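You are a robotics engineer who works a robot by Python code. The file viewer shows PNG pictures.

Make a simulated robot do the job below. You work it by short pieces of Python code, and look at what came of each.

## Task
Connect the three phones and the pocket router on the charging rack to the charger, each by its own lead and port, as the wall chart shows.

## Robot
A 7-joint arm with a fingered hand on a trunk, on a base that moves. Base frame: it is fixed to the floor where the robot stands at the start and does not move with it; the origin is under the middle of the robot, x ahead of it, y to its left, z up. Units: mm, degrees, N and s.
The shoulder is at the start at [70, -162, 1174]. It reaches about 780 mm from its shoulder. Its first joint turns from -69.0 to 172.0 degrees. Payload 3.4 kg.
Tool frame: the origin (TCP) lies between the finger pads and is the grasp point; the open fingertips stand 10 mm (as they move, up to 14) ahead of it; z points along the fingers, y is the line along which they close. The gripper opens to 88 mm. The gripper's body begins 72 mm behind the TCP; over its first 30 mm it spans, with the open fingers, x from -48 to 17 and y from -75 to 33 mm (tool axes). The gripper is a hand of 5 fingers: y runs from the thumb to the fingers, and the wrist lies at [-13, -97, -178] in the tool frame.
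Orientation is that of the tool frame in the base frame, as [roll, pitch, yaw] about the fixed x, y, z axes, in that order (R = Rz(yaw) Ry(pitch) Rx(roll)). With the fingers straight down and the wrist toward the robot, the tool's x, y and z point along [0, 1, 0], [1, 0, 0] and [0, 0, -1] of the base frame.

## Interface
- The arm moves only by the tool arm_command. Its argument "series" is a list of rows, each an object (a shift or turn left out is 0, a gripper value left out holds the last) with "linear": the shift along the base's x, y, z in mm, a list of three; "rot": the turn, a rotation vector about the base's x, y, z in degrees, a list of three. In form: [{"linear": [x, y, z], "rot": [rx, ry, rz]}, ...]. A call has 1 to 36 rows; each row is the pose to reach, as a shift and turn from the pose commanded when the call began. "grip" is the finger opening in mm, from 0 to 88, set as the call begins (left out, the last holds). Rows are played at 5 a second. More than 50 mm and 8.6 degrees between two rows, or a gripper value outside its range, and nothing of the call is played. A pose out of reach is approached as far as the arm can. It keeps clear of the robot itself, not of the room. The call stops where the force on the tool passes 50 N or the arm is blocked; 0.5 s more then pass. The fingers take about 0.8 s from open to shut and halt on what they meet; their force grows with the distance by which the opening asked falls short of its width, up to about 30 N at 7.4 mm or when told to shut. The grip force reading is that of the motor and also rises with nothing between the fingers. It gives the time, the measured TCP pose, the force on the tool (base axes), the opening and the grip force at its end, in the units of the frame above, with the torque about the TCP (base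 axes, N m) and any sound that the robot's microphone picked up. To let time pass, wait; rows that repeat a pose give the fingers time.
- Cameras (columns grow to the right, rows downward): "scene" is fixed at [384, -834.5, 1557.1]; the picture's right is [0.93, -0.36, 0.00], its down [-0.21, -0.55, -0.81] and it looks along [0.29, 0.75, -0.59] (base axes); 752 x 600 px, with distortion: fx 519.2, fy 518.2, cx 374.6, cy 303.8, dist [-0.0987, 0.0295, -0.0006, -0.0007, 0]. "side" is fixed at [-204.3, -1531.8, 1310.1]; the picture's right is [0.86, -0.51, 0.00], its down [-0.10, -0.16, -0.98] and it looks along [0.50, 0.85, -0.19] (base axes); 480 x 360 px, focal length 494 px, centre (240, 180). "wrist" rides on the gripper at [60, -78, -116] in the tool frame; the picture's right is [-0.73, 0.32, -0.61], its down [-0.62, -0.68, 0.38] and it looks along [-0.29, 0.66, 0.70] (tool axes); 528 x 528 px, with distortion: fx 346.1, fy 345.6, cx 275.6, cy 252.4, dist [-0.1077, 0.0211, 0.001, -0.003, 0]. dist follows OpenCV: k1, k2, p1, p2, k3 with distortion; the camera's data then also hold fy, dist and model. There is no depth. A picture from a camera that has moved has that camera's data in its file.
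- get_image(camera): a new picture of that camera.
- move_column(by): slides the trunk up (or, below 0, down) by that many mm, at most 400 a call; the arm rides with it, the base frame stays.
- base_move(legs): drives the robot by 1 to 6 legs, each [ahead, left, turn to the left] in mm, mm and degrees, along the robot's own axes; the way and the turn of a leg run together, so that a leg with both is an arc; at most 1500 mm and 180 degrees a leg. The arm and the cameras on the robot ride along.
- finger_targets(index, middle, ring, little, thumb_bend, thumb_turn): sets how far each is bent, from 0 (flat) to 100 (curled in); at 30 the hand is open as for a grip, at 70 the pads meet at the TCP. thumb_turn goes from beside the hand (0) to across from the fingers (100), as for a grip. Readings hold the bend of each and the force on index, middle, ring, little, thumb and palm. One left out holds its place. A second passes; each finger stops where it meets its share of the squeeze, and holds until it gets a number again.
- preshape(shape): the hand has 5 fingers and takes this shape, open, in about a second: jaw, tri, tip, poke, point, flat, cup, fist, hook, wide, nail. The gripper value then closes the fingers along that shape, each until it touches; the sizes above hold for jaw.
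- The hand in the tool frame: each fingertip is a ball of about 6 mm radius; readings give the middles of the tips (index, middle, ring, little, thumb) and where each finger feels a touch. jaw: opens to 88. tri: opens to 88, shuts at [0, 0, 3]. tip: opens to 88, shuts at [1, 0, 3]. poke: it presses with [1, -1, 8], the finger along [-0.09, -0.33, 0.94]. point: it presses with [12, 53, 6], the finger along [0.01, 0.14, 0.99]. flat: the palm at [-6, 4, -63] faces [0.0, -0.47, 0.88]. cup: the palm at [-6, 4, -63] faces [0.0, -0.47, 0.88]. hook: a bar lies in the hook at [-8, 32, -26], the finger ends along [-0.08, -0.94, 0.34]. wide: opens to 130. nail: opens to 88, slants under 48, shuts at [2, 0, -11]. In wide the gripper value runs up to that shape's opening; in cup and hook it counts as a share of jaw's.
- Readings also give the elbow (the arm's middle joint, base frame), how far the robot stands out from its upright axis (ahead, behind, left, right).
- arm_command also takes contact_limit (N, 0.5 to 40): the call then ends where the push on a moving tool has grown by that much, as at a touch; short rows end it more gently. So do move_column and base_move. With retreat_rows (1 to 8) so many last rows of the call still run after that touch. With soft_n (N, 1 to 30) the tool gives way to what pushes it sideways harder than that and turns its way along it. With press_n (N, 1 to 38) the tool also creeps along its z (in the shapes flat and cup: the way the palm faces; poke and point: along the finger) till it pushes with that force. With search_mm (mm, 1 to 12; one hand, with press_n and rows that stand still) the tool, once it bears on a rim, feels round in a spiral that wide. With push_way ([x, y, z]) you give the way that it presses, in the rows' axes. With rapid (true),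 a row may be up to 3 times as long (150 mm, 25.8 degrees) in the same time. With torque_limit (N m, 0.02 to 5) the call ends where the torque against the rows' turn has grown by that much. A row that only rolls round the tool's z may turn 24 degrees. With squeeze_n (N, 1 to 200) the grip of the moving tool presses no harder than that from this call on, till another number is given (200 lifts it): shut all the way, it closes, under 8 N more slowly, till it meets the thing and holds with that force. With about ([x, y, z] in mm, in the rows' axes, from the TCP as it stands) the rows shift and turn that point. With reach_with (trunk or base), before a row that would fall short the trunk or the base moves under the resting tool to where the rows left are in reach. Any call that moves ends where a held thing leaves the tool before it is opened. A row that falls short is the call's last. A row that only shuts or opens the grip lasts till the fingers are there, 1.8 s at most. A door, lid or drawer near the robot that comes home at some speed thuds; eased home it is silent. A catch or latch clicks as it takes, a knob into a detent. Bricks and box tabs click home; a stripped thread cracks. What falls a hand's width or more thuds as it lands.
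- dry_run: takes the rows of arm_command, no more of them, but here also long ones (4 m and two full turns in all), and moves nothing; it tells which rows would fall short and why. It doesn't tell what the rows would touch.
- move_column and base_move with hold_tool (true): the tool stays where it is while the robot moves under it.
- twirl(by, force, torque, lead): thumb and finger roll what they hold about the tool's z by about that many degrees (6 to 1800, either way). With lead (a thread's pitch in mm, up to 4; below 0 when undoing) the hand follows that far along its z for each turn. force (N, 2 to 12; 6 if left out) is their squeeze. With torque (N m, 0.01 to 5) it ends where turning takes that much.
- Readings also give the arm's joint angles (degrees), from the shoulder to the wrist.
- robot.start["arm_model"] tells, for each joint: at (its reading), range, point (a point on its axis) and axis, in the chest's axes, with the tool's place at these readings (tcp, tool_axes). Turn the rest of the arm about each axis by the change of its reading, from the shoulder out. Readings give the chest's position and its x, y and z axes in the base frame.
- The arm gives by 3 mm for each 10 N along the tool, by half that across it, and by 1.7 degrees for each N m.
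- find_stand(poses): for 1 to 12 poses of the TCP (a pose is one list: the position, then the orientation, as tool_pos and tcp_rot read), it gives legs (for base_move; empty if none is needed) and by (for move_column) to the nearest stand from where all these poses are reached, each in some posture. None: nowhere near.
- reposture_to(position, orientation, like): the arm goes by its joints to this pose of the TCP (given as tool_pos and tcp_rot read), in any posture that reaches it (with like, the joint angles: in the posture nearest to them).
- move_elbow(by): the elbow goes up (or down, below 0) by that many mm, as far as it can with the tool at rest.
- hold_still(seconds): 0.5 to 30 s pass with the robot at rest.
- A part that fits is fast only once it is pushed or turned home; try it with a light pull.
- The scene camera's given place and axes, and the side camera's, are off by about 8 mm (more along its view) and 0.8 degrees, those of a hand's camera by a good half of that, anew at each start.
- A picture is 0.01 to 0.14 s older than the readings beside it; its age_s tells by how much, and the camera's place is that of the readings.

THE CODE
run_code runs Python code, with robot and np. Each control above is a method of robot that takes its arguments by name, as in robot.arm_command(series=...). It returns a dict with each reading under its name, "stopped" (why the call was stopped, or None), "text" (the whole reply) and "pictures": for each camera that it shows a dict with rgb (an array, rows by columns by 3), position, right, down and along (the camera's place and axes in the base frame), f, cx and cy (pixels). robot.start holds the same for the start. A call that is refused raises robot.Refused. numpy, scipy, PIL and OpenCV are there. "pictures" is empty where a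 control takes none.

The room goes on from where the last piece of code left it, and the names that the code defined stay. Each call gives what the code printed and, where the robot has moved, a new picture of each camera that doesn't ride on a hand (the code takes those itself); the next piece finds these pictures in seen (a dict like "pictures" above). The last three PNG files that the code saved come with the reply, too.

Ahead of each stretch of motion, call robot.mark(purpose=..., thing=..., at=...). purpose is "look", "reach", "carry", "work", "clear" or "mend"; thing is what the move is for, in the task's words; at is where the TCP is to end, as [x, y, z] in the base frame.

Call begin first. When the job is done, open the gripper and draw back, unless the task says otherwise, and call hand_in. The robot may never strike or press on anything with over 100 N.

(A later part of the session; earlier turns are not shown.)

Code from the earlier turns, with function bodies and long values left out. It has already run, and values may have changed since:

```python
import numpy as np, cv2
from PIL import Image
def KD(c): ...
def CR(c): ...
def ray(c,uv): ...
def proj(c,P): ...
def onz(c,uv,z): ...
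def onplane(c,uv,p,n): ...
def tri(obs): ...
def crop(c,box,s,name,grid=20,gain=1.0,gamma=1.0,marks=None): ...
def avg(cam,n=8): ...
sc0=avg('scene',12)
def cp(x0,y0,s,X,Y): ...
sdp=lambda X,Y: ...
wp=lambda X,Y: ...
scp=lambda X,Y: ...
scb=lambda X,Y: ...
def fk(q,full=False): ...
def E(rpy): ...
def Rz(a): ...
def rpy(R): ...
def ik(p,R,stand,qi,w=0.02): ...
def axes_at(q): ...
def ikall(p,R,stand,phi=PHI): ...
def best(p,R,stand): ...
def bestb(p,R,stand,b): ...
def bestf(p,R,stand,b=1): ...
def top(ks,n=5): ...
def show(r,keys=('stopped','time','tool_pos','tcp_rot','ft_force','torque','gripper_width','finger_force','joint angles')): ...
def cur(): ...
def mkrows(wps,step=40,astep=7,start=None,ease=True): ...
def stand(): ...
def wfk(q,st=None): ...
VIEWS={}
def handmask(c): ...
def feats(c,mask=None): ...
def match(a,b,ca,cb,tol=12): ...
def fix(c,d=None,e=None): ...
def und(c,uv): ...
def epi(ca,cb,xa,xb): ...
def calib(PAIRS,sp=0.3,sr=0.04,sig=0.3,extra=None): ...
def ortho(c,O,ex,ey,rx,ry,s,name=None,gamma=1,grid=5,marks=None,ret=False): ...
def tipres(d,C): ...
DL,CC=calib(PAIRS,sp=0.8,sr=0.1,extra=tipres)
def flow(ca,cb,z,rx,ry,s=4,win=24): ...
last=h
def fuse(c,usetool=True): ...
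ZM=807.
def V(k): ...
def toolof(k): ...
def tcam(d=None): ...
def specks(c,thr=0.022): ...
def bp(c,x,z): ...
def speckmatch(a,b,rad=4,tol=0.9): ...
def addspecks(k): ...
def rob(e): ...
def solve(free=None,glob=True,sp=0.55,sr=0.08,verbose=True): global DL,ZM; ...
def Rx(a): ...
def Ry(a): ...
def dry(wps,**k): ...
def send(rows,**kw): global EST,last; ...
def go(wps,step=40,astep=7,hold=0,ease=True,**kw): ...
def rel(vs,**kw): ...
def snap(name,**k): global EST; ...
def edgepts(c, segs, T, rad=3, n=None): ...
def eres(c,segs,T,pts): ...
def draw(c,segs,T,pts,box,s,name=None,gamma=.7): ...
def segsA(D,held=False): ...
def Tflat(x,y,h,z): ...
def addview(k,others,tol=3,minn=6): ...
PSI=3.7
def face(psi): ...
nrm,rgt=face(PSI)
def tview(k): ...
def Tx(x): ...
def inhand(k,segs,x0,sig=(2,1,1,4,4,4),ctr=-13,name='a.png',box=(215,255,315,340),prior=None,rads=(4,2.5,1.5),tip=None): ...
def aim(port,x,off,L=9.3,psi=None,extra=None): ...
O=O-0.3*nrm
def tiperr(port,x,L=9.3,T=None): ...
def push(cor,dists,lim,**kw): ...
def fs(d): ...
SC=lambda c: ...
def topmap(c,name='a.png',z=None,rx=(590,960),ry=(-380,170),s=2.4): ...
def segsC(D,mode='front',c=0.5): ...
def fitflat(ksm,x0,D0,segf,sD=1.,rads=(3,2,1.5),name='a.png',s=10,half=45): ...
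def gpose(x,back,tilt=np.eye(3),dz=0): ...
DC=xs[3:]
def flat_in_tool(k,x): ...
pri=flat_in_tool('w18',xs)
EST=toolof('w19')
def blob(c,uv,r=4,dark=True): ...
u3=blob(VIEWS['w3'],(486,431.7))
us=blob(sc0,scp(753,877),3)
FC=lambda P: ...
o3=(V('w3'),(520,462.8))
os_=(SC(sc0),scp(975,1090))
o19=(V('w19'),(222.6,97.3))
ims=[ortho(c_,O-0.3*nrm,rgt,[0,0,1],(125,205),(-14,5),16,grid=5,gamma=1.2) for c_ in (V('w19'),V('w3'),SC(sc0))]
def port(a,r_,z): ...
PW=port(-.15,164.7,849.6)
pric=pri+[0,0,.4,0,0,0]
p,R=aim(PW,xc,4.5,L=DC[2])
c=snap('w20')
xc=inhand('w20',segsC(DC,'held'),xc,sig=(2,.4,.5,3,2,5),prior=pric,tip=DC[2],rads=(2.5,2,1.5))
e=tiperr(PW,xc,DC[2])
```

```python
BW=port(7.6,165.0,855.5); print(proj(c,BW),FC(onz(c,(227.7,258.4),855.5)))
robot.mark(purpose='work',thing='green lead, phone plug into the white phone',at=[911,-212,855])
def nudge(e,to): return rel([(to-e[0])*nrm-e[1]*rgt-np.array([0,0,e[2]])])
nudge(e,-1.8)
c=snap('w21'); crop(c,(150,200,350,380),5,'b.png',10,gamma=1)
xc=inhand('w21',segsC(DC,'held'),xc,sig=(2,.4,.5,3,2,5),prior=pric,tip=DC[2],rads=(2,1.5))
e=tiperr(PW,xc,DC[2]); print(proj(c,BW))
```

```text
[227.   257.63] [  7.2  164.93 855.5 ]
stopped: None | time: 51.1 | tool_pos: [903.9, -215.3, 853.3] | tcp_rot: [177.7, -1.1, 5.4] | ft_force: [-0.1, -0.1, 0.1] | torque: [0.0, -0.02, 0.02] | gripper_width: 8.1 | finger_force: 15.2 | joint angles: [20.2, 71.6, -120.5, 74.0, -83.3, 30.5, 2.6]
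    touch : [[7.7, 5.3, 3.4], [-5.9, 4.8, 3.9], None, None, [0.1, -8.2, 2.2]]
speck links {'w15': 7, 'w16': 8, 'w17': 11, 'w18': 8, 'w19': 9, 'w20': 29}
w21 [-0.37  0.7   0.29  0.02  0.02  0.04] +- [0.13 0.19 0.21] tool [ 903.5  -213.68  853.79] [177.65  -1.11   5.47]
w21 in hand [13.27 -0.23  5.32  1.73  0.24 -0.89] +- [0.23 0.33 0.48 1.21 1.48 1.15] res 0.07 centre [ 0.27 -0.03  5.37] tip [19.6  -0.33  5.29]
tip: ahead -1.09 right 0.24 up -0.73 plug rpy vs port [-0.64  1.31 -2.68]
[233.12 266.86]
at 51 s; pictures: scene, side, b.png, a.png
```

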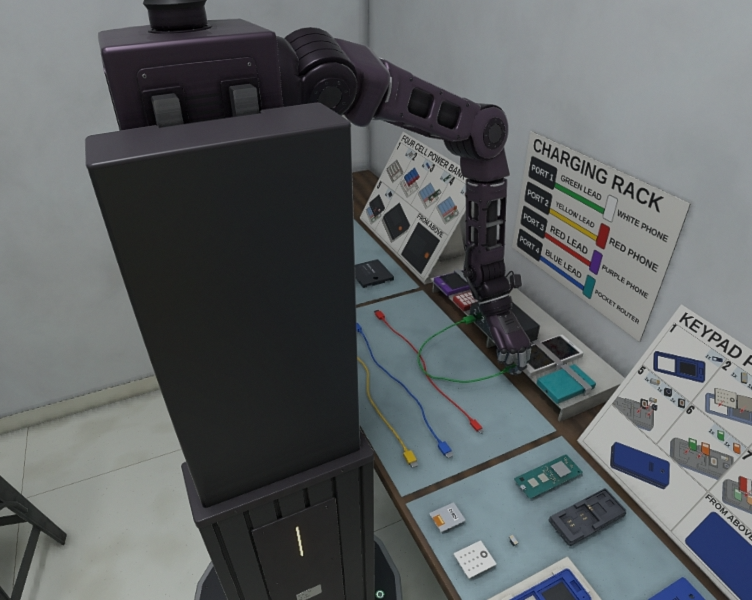

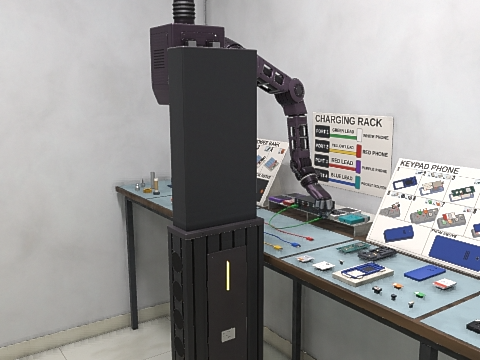

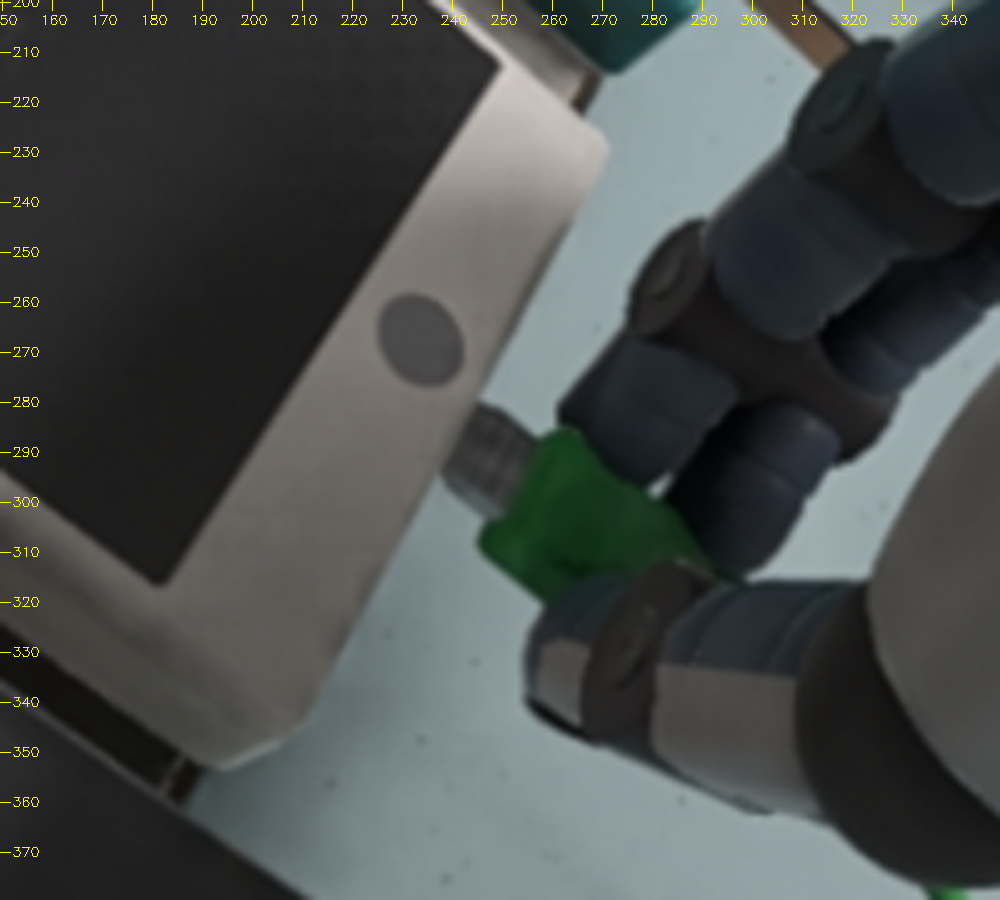

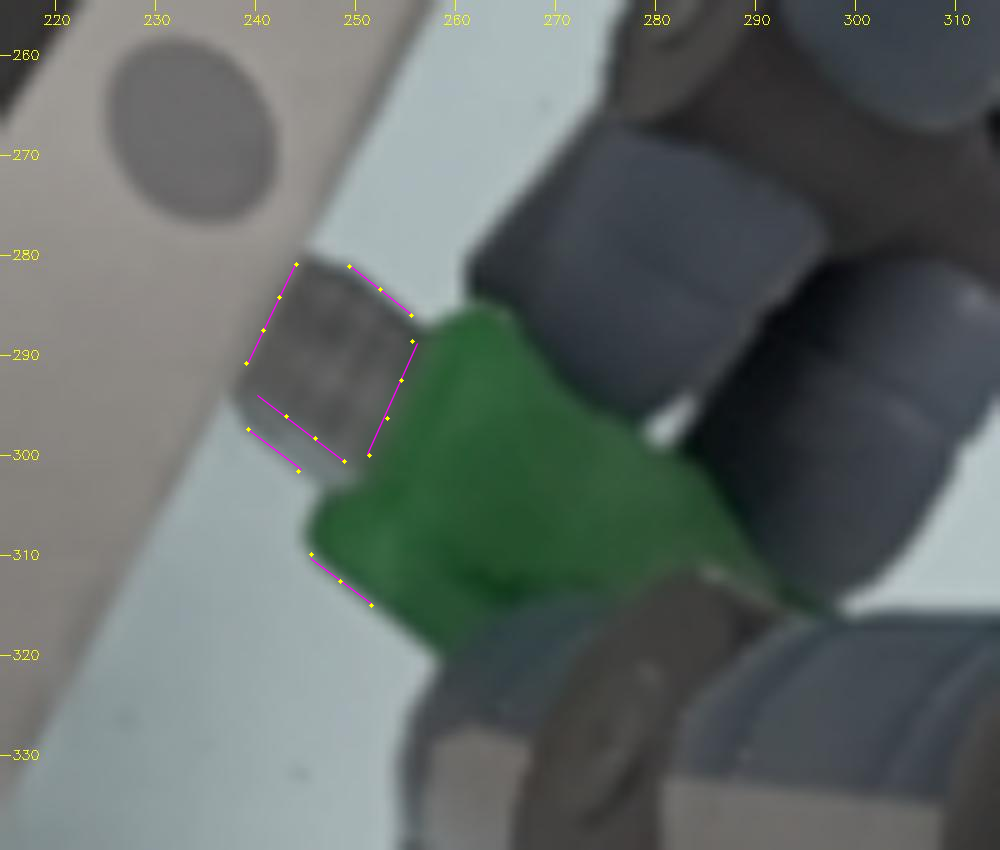

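```python
push((-.4,1.1),[0.2,1.2,2.5,4,5.5,7,8.5],5)
print(last['finger forces'],last['fingertips'])
c=snap('w22'); crop(c,(200,230,340,360),7,'b.png',10,gamma=.9); e=tiperr(PW,xc,DC[2])
```

```text
stopped: stopped in row 7: the force on the tool changed by as much as was asked; the commanded pose now lies on the row's line, as far along as the tool got | time: 53.1 | tool_pos: [907.4, -216.1, 855.6] | tcp_rot: [177.6, -0.8, 5.0] | ft_force: [-2.3, -0.2, -0.9] | torque: [0.02, 0.04, 0.03] | gripper_width: 8.1 | finger_force: 14.6 | joint angles: [19.6, 72.1, -119.6, 73.3, -81.0, 30.8, -0.2]
    touch : [[8.0, 5.2, 3.3], [-5.7, 4.7, 2.1], None, None, [1.3, -7.5, 2.2]]
    stopped in row 7 : the force on the tool changed by as much as was asked; the commanded pose now lies on the row's line, as far along as the tool got
[5.3, 7.7, 0.0, 0.1, 13.6, 0.0] [[7.8, 8.1, 2.6], [-6.6, 7.8, 3.1], [-22.2, -4.4, -55.6], [-30.5, -4.8, -59.7], [0.4, -12.3, 1.2]]
speck links {'w15': 7, 'w16': 8, 'w17': 10, 'w18': 10, 'w19': 10, 'w20': 23, 'w21': 24}
w22 [-0.99 -0.89 -0.31  0.02 -0.05 -0.04] +- [0.11 0.18 0.2 ] tool [ 906.41 -213.23  855.96] [177.56  -0.81   5.05]
tip: ahead 1.82 right 0.13 up 1.33 plug rpy vs port [-0.73  1.01 -2.25]
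at 53 s; pictures: scene, side, b.png
```

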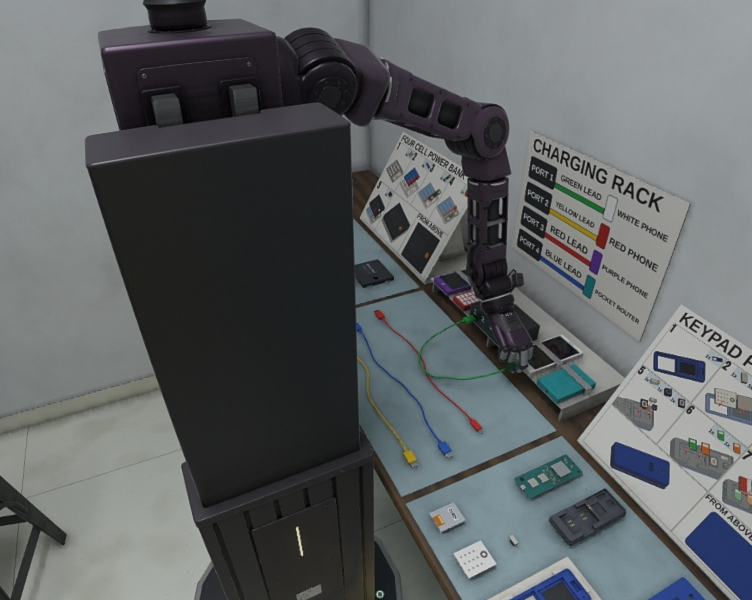

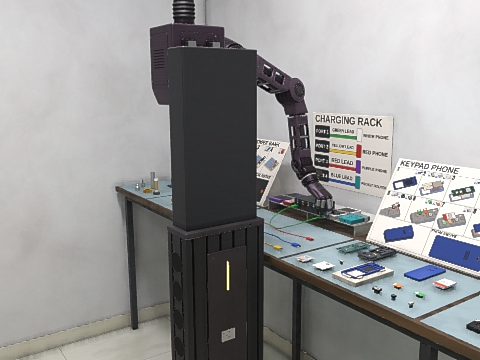

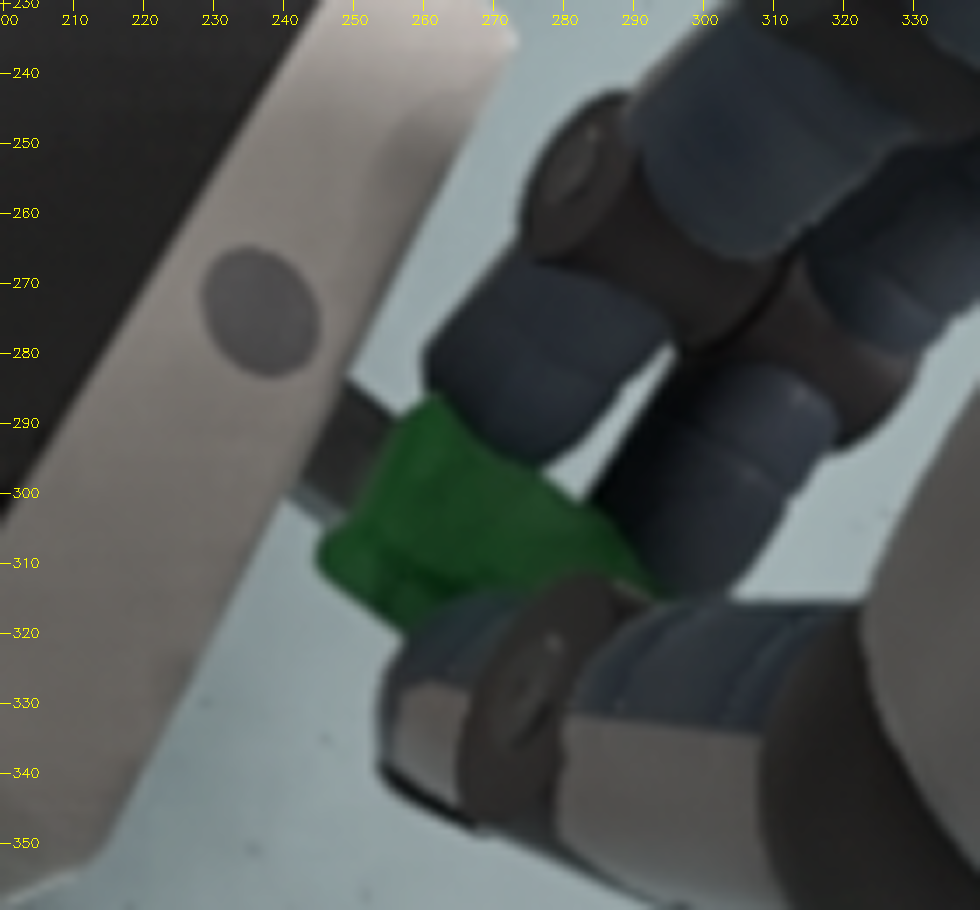

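```python
send([{'linear':[0,0,-1.1]}]*8,press_n=14,push_way=[float(v) for v in nrm])
print(last['finger forces'],last['fingertips'])
c=snap('w23'); crop(c,(200,230,340,360),7,'b.png',10,gamma=.9); e=tiperr(PW,xc,DC[2])
```

```text
stopped: None | time: 54.9 | tool_pos: [912.3, -214.8, 854.3] | tcp_rot: [177.5, -0.6, 4.9] | ft_force: [-9.9, -0.8, 0.9] | torque: [-0.04, 0.05, -0.03] | gripper_width: 8.5 | finger_force: 14.8 | joint angles: [18.3, 71.5, -118.3, 70.4, -77.0, 31.3, -4.8]
    mean force : [-8.89, -0.93, 1.04]
    touch : [[6.7, 7.2, 1.3], [-6.5, 3.6, 4.5], None, None, [0.2, -8.1, 2.0]]
[10.4, 5.6, 0.0, 0.0, 11.9, 0.0] [[7.3, 8.1, 1.6], [-8.0, 7.6, 3.0], [-22.2, -4.4, -55.6], [-30.5, -4.8, -59.7], [-0.8, -9.6, 2.3]]
speck links {'w15': 7, 'w16': 8, 'w17': 11, 'w18': 11, 'w19': 8, 'w20': 23, 'w21': 23, 'w22': 26}
w23 [-0.19  0.51 -0.1   0.03 -0.01 -0.04] +- [0.13 0.16 0.27] tool [ 912.77 -213.01  854.86] [177.56  -0.64   4.91]
tip: ahead 8.16 right 0.37 up 0.18 plug rpy vs port [-0.72  0.84 -2.11]
at 55 s; pictures: scene, side, b.png
```

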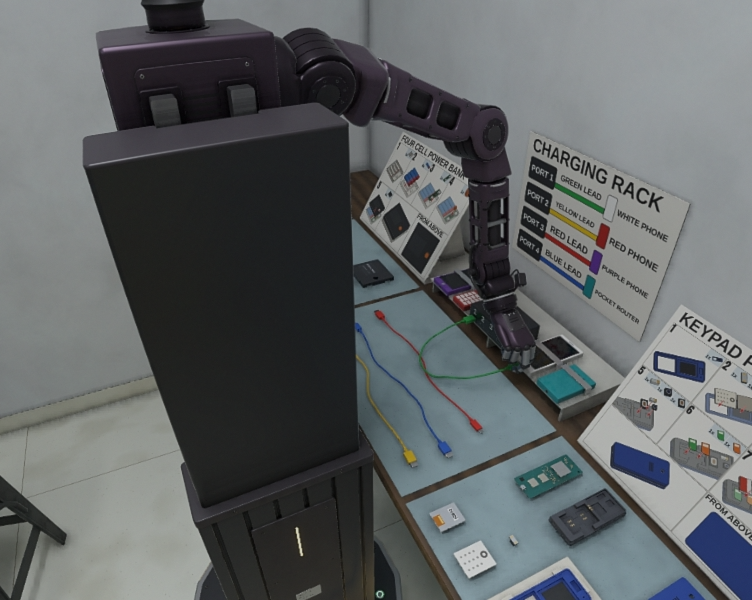

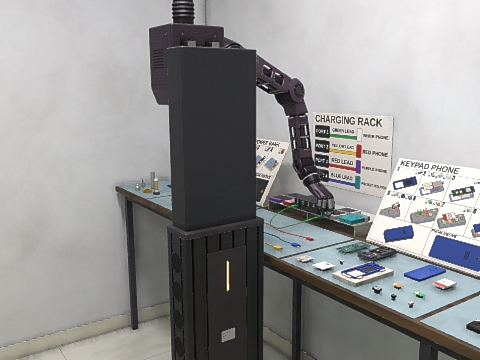

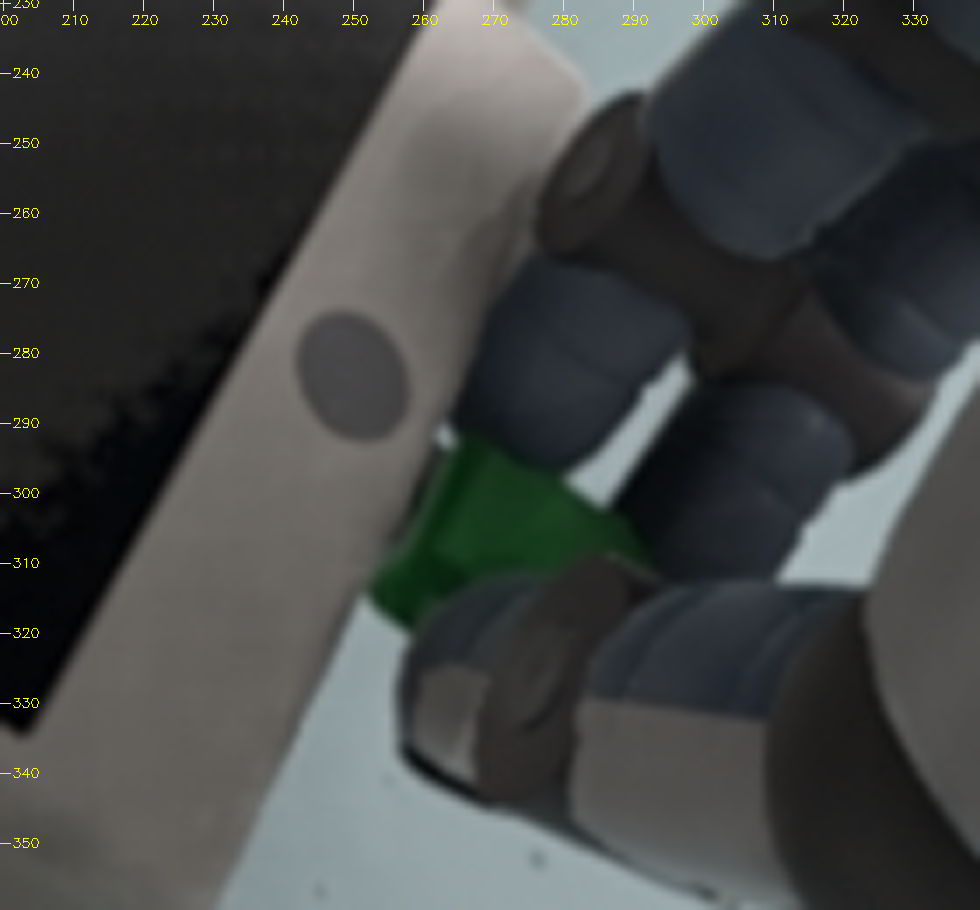

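```python
ims=[ortho(V(k),PW+[0,0,3.6],rgt,nrm,(-18,18),(-28,10),18,gamma=.7) for k in ('w22','w23')]
Image.fromarray(np.hstack(ims)).save('a.png')
def boxsegs(D):
    w,t,L,W,T,LB=D; r=.35; s=[]
    for y in (-W+r,W-r):
        for z in (-T+r,T-r): s.append(((0,y,z),(-LB,y,z)))
        s.append(((0,y,-T),(0,y,T)))
    for z in (-T+r,T-r): s.append(((0,-W,z),(0,W,z)))
    s.append(((0,-w,-t),(0,w,-t))); s.append(((-LB,-W,-T),(-LB,W,-T)))
    return s
ims=[draw(V('w23'),boxsegs(DC),(PW-g*nrm,E([180,0,PSI])),[],(240,275,305,335),10) for g in (1,2.5)]
Image.fromarray(np.hstack(ims)).save('b.png')
S=avg('scene',8); crop(S,(485,335,545,385),16,'c.png',10,gamma=.8)
```

```text
at 55 s; pictures: a.png, b.png, c.png
```

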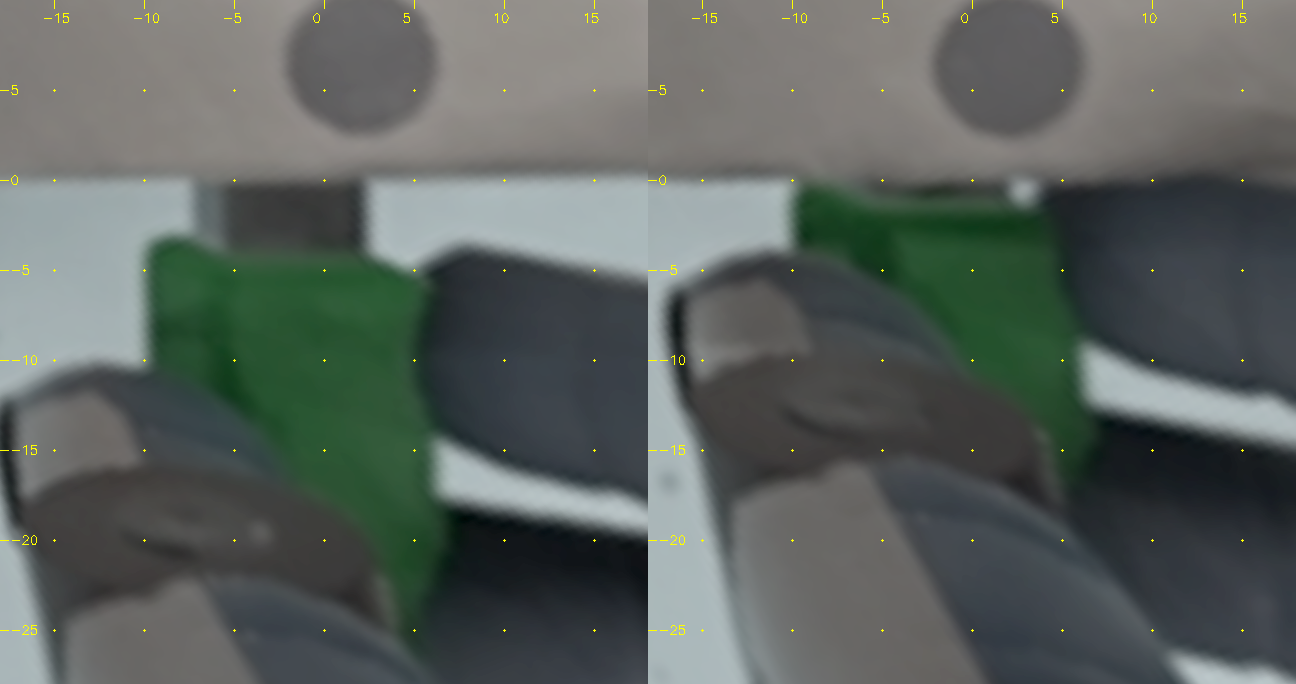

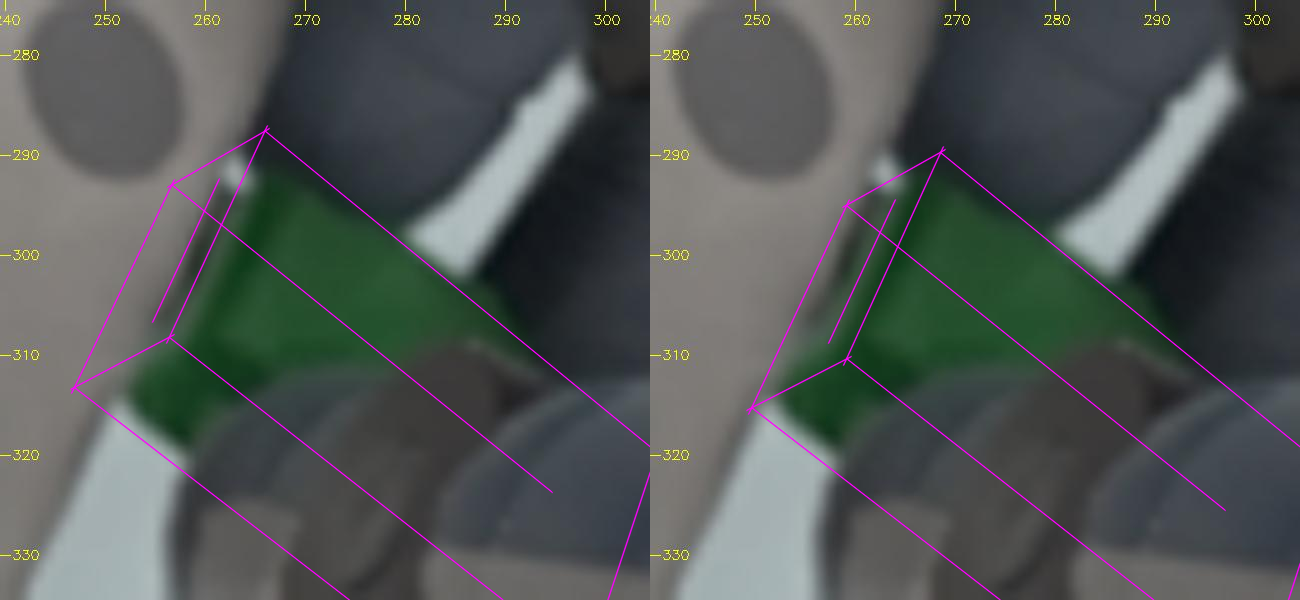

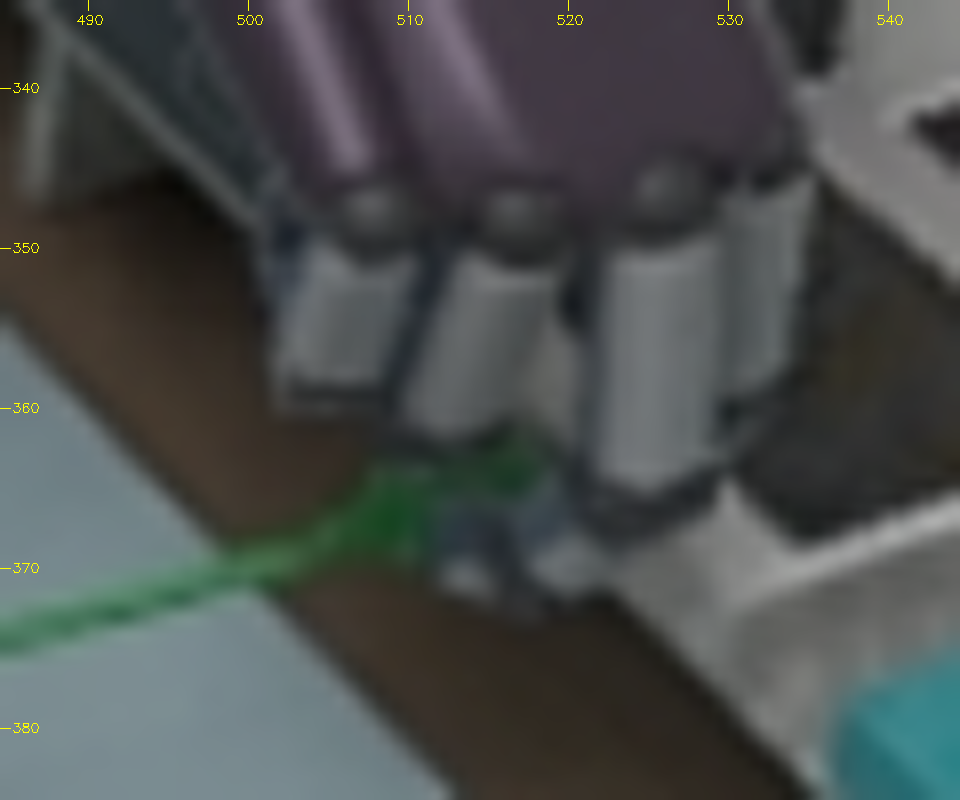

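```python
robot.mark(purpose='mend',thing='green lead, phone plug: grip anew to press it home',at=[907,-212.5,852.5])
rel([-2*nrm,-4*nrm],grip=19)
c=snap('w24')
ims=[draw(V('w24'),boxsegs(DC),(PW-g*nrm,E([180,0,PSI])),[],(235,270,305,335),10) for g in (2.2,)]
ims.append(ortho(V('w24'),PW+[0,0,3.6],rgt,nrm,(-18,18),(-28,8.12),18,gamma=.7)[:650])
Image.fromarray(np.hstack(ims)).save('b.png'); print(FC(EST[0]),last['fingertips'])
```

```text
stopped: None | time: 55.7 | tool_pos: [912.5, -214.4, 854.7] | tcp_rot: [177.5, -0.8, 4.9] | ft_force: [-1.4, 0.7, 0.5] | torque: [-0.02, -0.03, 0.03] | gripper_width: 16.6 | finger_force: 0.0 | joint angles: [18.8, 71.9, -118.7, 71.5, -78.7, 31.1, -2.9]
    touch : [[11.2, 13.5, 1.4], None, None, None, None]
speck links {'w15': 7, 'w16': 8, 'w17': 11, 'w18': 10, 'w19': 8, 'w20': 22, 'w21': 23, 'w22': 25, 'w23': 30}
w24 [ 0.12  0.73  0.32  0.09 -0.01  0.01] +- [0.12 0.15 0.26] tool [ 912.86 -212.68  855.12] [177.59  -0.86   4.98]
[-11.53 165.26 855.12] [[6.2, 12.2, 2.2], [-6.7, 12.1, 1.8], [-22.2, -4.4, -55.6], [-30.5, -4.8, -59.7], [0.1, -13.8, 2.1]]
at 56 s; pictures: scene, side, b.png
```

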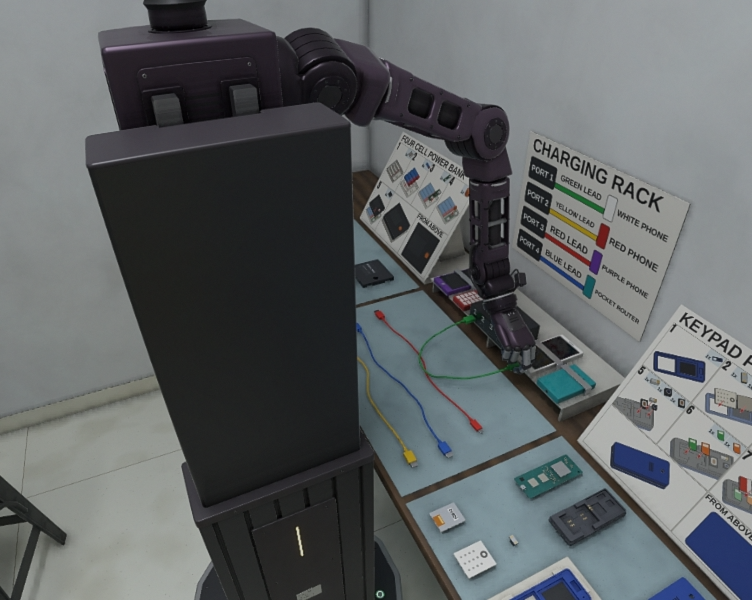

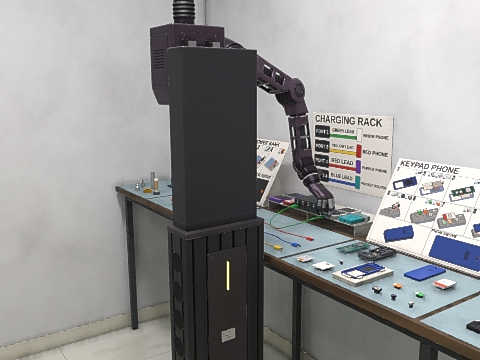

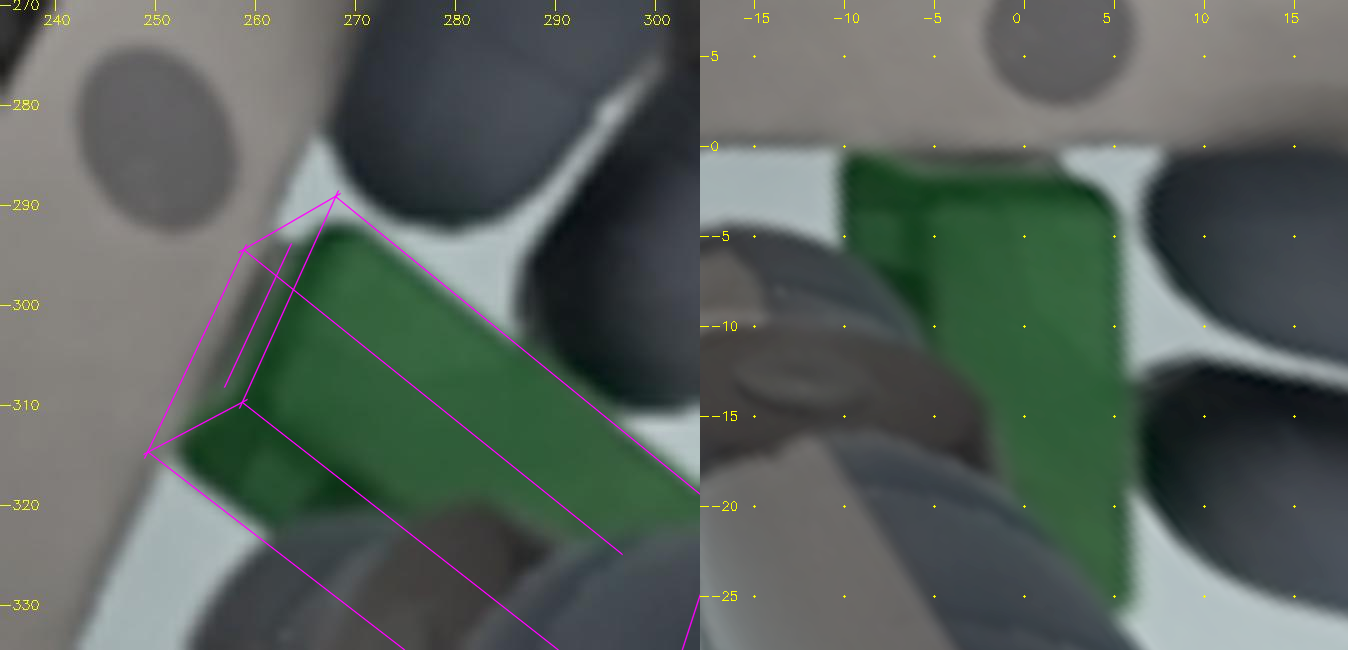

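```python
rel([-6.2*nrm+[0,0,-2.5]-0.4*rgt])
send([{'linear':[0,0,0]}],grip=0,squeeze_n=28)
c=snap('w25'); print(FC(EST[0]),last['fingertips'],last['finger forces'])
crop(c,(200,230,340,360),7,'b.png',10,gamma=.8)
```

```text
stopped: None | time: 56.4 | tool_pos: [907.8, -214.1, 852.4] | tcp_rot: [177.5, -0.9, 5.0] | ft_force: [-0.6, 0.0, -1.2] | torque: [-0.01, -0.01, 0.02] | gripper_width: 18.7 | finger_force: 0.1 | joint angles: [19.2, 71.4, -119.2, 72.4, -80.5, 30.9, -0.4]
stopped: None | time: 57.8 | tool_pos: [908.9, -213.4, 852.2] | tcp_rot: [177.5, -0.8, 5.0] | ft_force: [0.8, 1.1, 0.4] | torque: [0.01, 0.01, 0.03] | gripper_width: 6.1 | finger_force: 28.0 | joint angles: [19.2, 71.4, -119.2, 72.3, -80.4, 30.9, -0.5]
    mean force : [-0.06, 0.29, 0.36]
    touch : [[6.1, 5.6, 2.7], [-8.6, 6.0, 1.2], None, None, [-1.4, -5.5, 2.2]]
speck links {'w15': 7, 'w16': 9, 'w17': 10, 'w18': 9, 'w19': 6, 'w20': 20, 'w21': 21, 'w22': 21, 'w23': 21, 'w24': 19}
w25 [-0.2  -1.4  -1.12 -0.07 -0.21 -0.04] +- [0.12 0.16 0.23] tool [ 907.22 -211.67  852.18] [177.59  -0.83   5.04]
[-17.09 163.89 852.18] [[6.2, 9.0, 2.1], [-8.6, 9.4, 2.7], [-21.0, -6.0, -50.3], [-30.1, -7.5, -54.8], [-1.4, -9.1, 2.3]] [12.6, 12.0, 0.0, 0.0, 26.0, 0.1]
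at 58 s; pictures: scene, side, b.png
```

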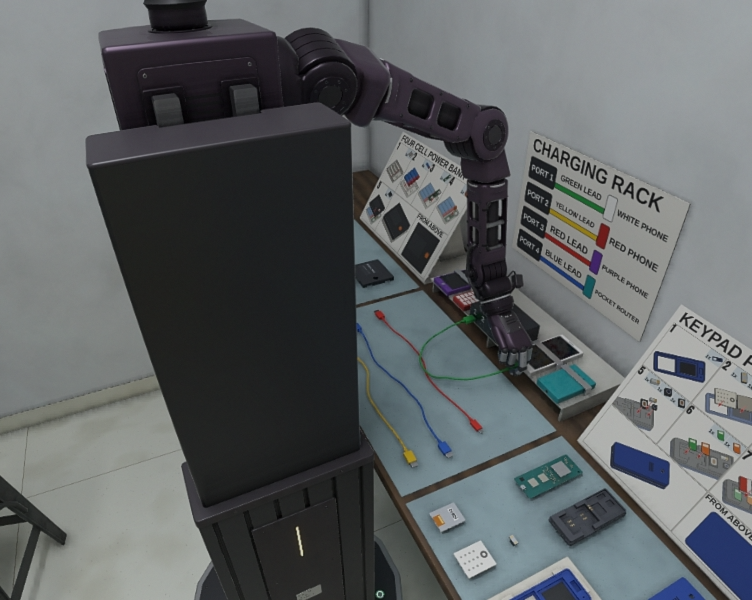

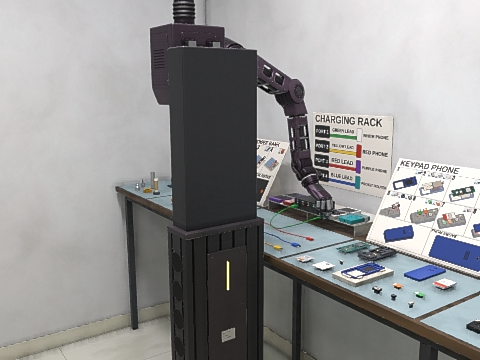

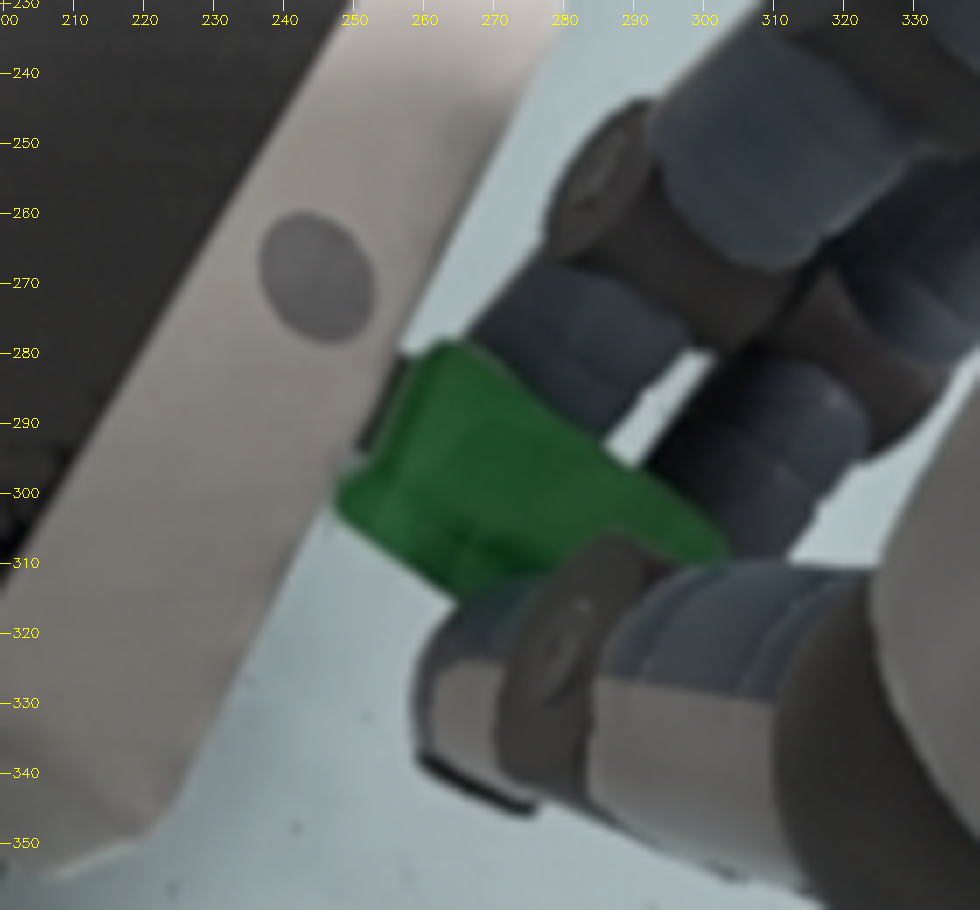

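```python
robot.mark(purpose='work',thing='green lead, phone plug into the white phone',at=[910,-212,852.3])
send([{'linear':[0,0,0]}]*8,press_n=18,push_way=[float(v) for v in nrm])
c=snap('w26'); print(FC(EST[0]),last['fingertips'],last['finger forces'])
crop(c,(200,230,340,360),7,'b.png',10,gamma=.8)
ims=[ortho(V(k),PW+[0,0,3.6],rgt,nrm,(-18,18),(-28,10),18,gamma=.7) for k in ('w25','w26')]
Image.fromarray(np.hstack(ims)).save('a.png')
```

```text
stopped: None | time: 59.5 | tool_pos: [913.3, -214.0, 851.0] | tcp_rot: [177.3, -0.5, 4.8] | ft_force: [-17.4, -1.9, 0.8] | torque: [-0.02, 0.03, -0.05] | gripper_width: 5.6 | finger_force: 27.9 | joint angles: [17.2, 70.6, -117.3, 68.6, -75.2, 31.8, -6.7]
    mean force : [-11.27, -1.27, 0.03]
    touch : [[5.4, 6.0, 1.8], [-8.2, 7.6, 3.3], None, None, [-4.5, -5.2, 2.0]]
    heard : snap
speck links {'w15': 6, 'w16': 9, 'w17': 9, 'w18': 9, 'w19': 7, 'w20': 21, 'w21': 25, 'w22': 18, 'w23': 20, 'w24': 20, 'w25': 20}
w26 [-0.51 -0.42  0.18  0.   -0.02  0.06] +- [0.12 0.15 0.27] tool [ 913.29 -213.13  851.41] [177.31  -0.52   4.86]
[-11.13 165.74 851.41] [[5.5, 8.1, 3.6], [-7.9, 10.1, 3.3], [-21.2, -4.0, -55.3], [-30.7, -4.9, -58.8], [-4.5, -8.5, 1.6]] [13.4, 13.8, 0.0, 0.1, 27.0, 0.0]
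at 60 s; pictures: scene, side, b.png, a.png
```

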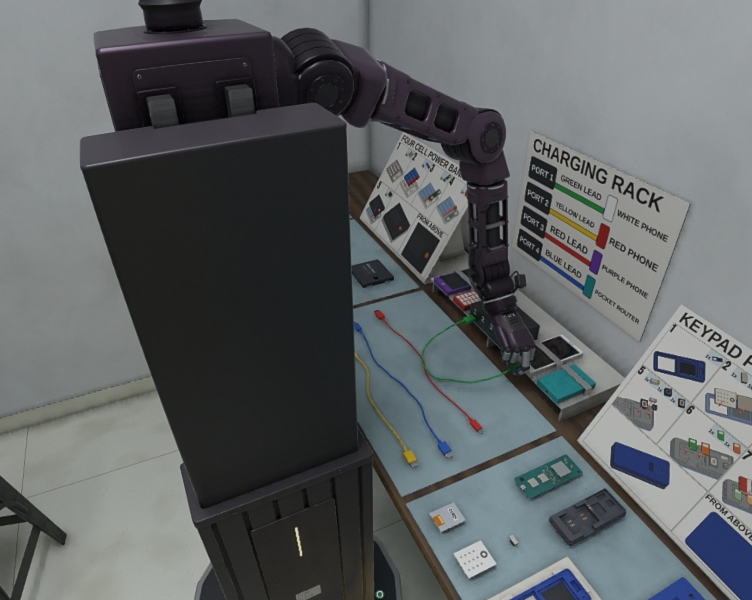

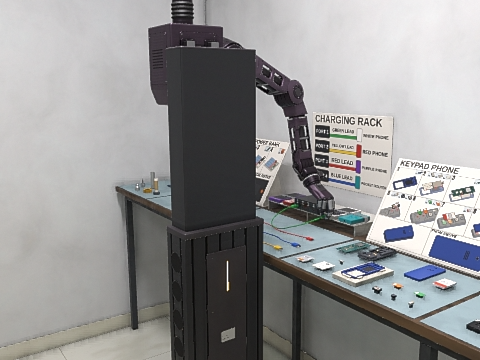

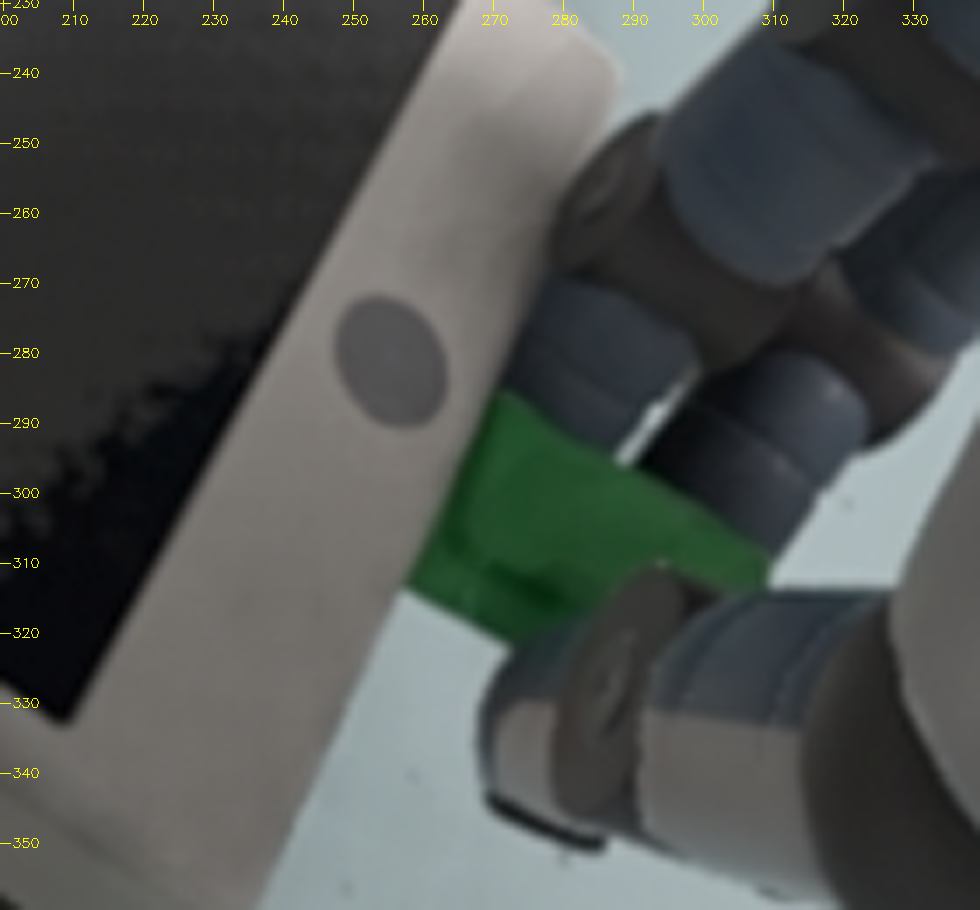

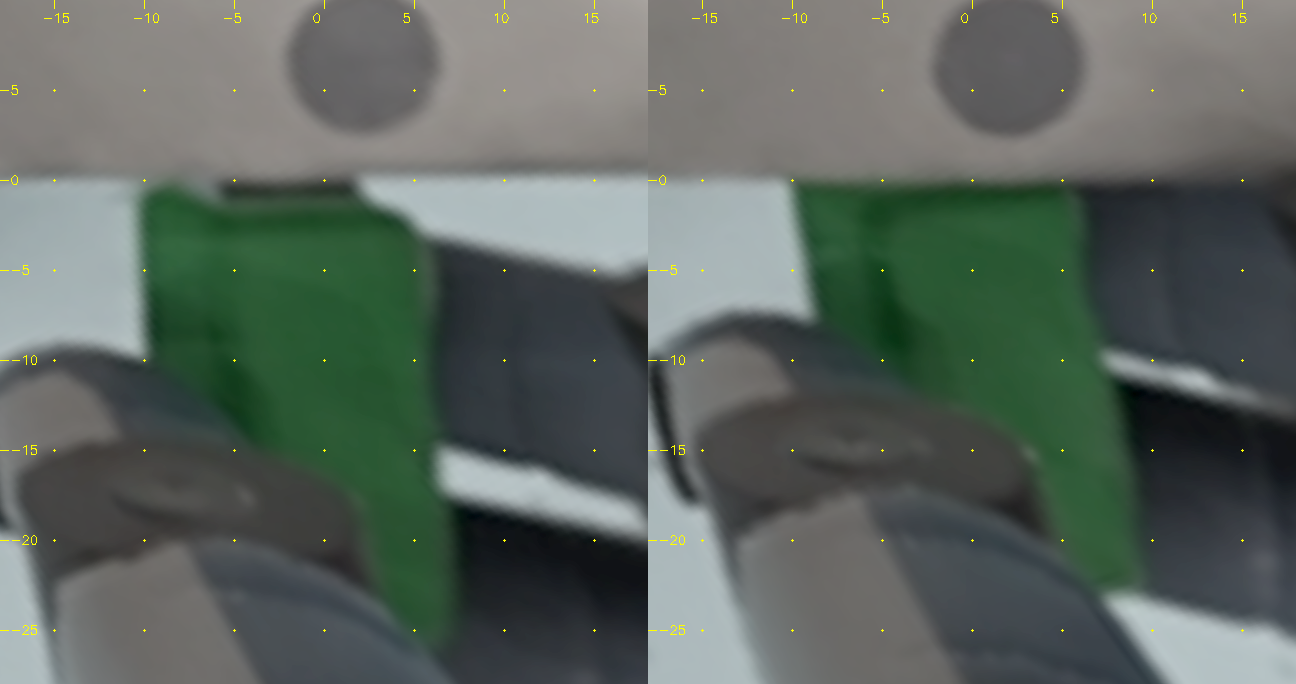

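```python
rel([-4*nrm,-8*nrm,-11*nrm,-12.5*nrm,-12.5*nrm])
c=snap('w27'); print(FC(EST[0]),last['fingertips'],last['finger forces'])
ims=[ortho(V(k),PW+[0,0,3.6],rgt,nrm,(-18,18),(-28,10),18,gamma=.7) for k in ('w26','w27')]
Image.fromarray(np.hstack(ims)).save('a.png')
```

```text
stopped: None | time: 60.6 | tool_pos: [910.6, -212.7, 851.4] | tcp_rot: [177.3, -1.0, 5.0] | ft_force: [-1.0, 1.8, 0.7] | torque: [0.01, -0.02, 0.01] | gripper_width: 5.7 | finger_force: 28.3 | joint angles: [18.7, 71.1, -118.7, 71.3, -79.7, 31.3, -1.4]
    touch : [[5.9, 5.8, 2.8], [-8.2, 6.2, 1.3], None, None, [-0.8, -7.1, 2.5]]
speck links {'w15': 7, 'w16': 8, 'w17': 10, 'w18': 9, 'w19': 8, 'w20': 21, 'w21': 22, 'w22': 25, 'w23': 23, 'w24': 23, 'w25': 21, 'w26': 20}
w27 [-0.89  0.06 -0.3   0.05 -0.02  0.03] +- [0.11 0.14 0.26] tool [ 909.55 -211.99  851.59] [177.4   -1.04   5.07]
[-14.79 164.36 851.59] [[5.7, 9.5, 3.2], [-8.2, 9.0, 1.3], [-21.2, -4.0, -55.3], [-30.7, -4.9, -58.8], [-0.5, -10.9, 2.3]] [14.5, 11.6, 0.0, 0.1, 27.4, 0.0]
at 61 s; pictures: scene, side, a.png
```

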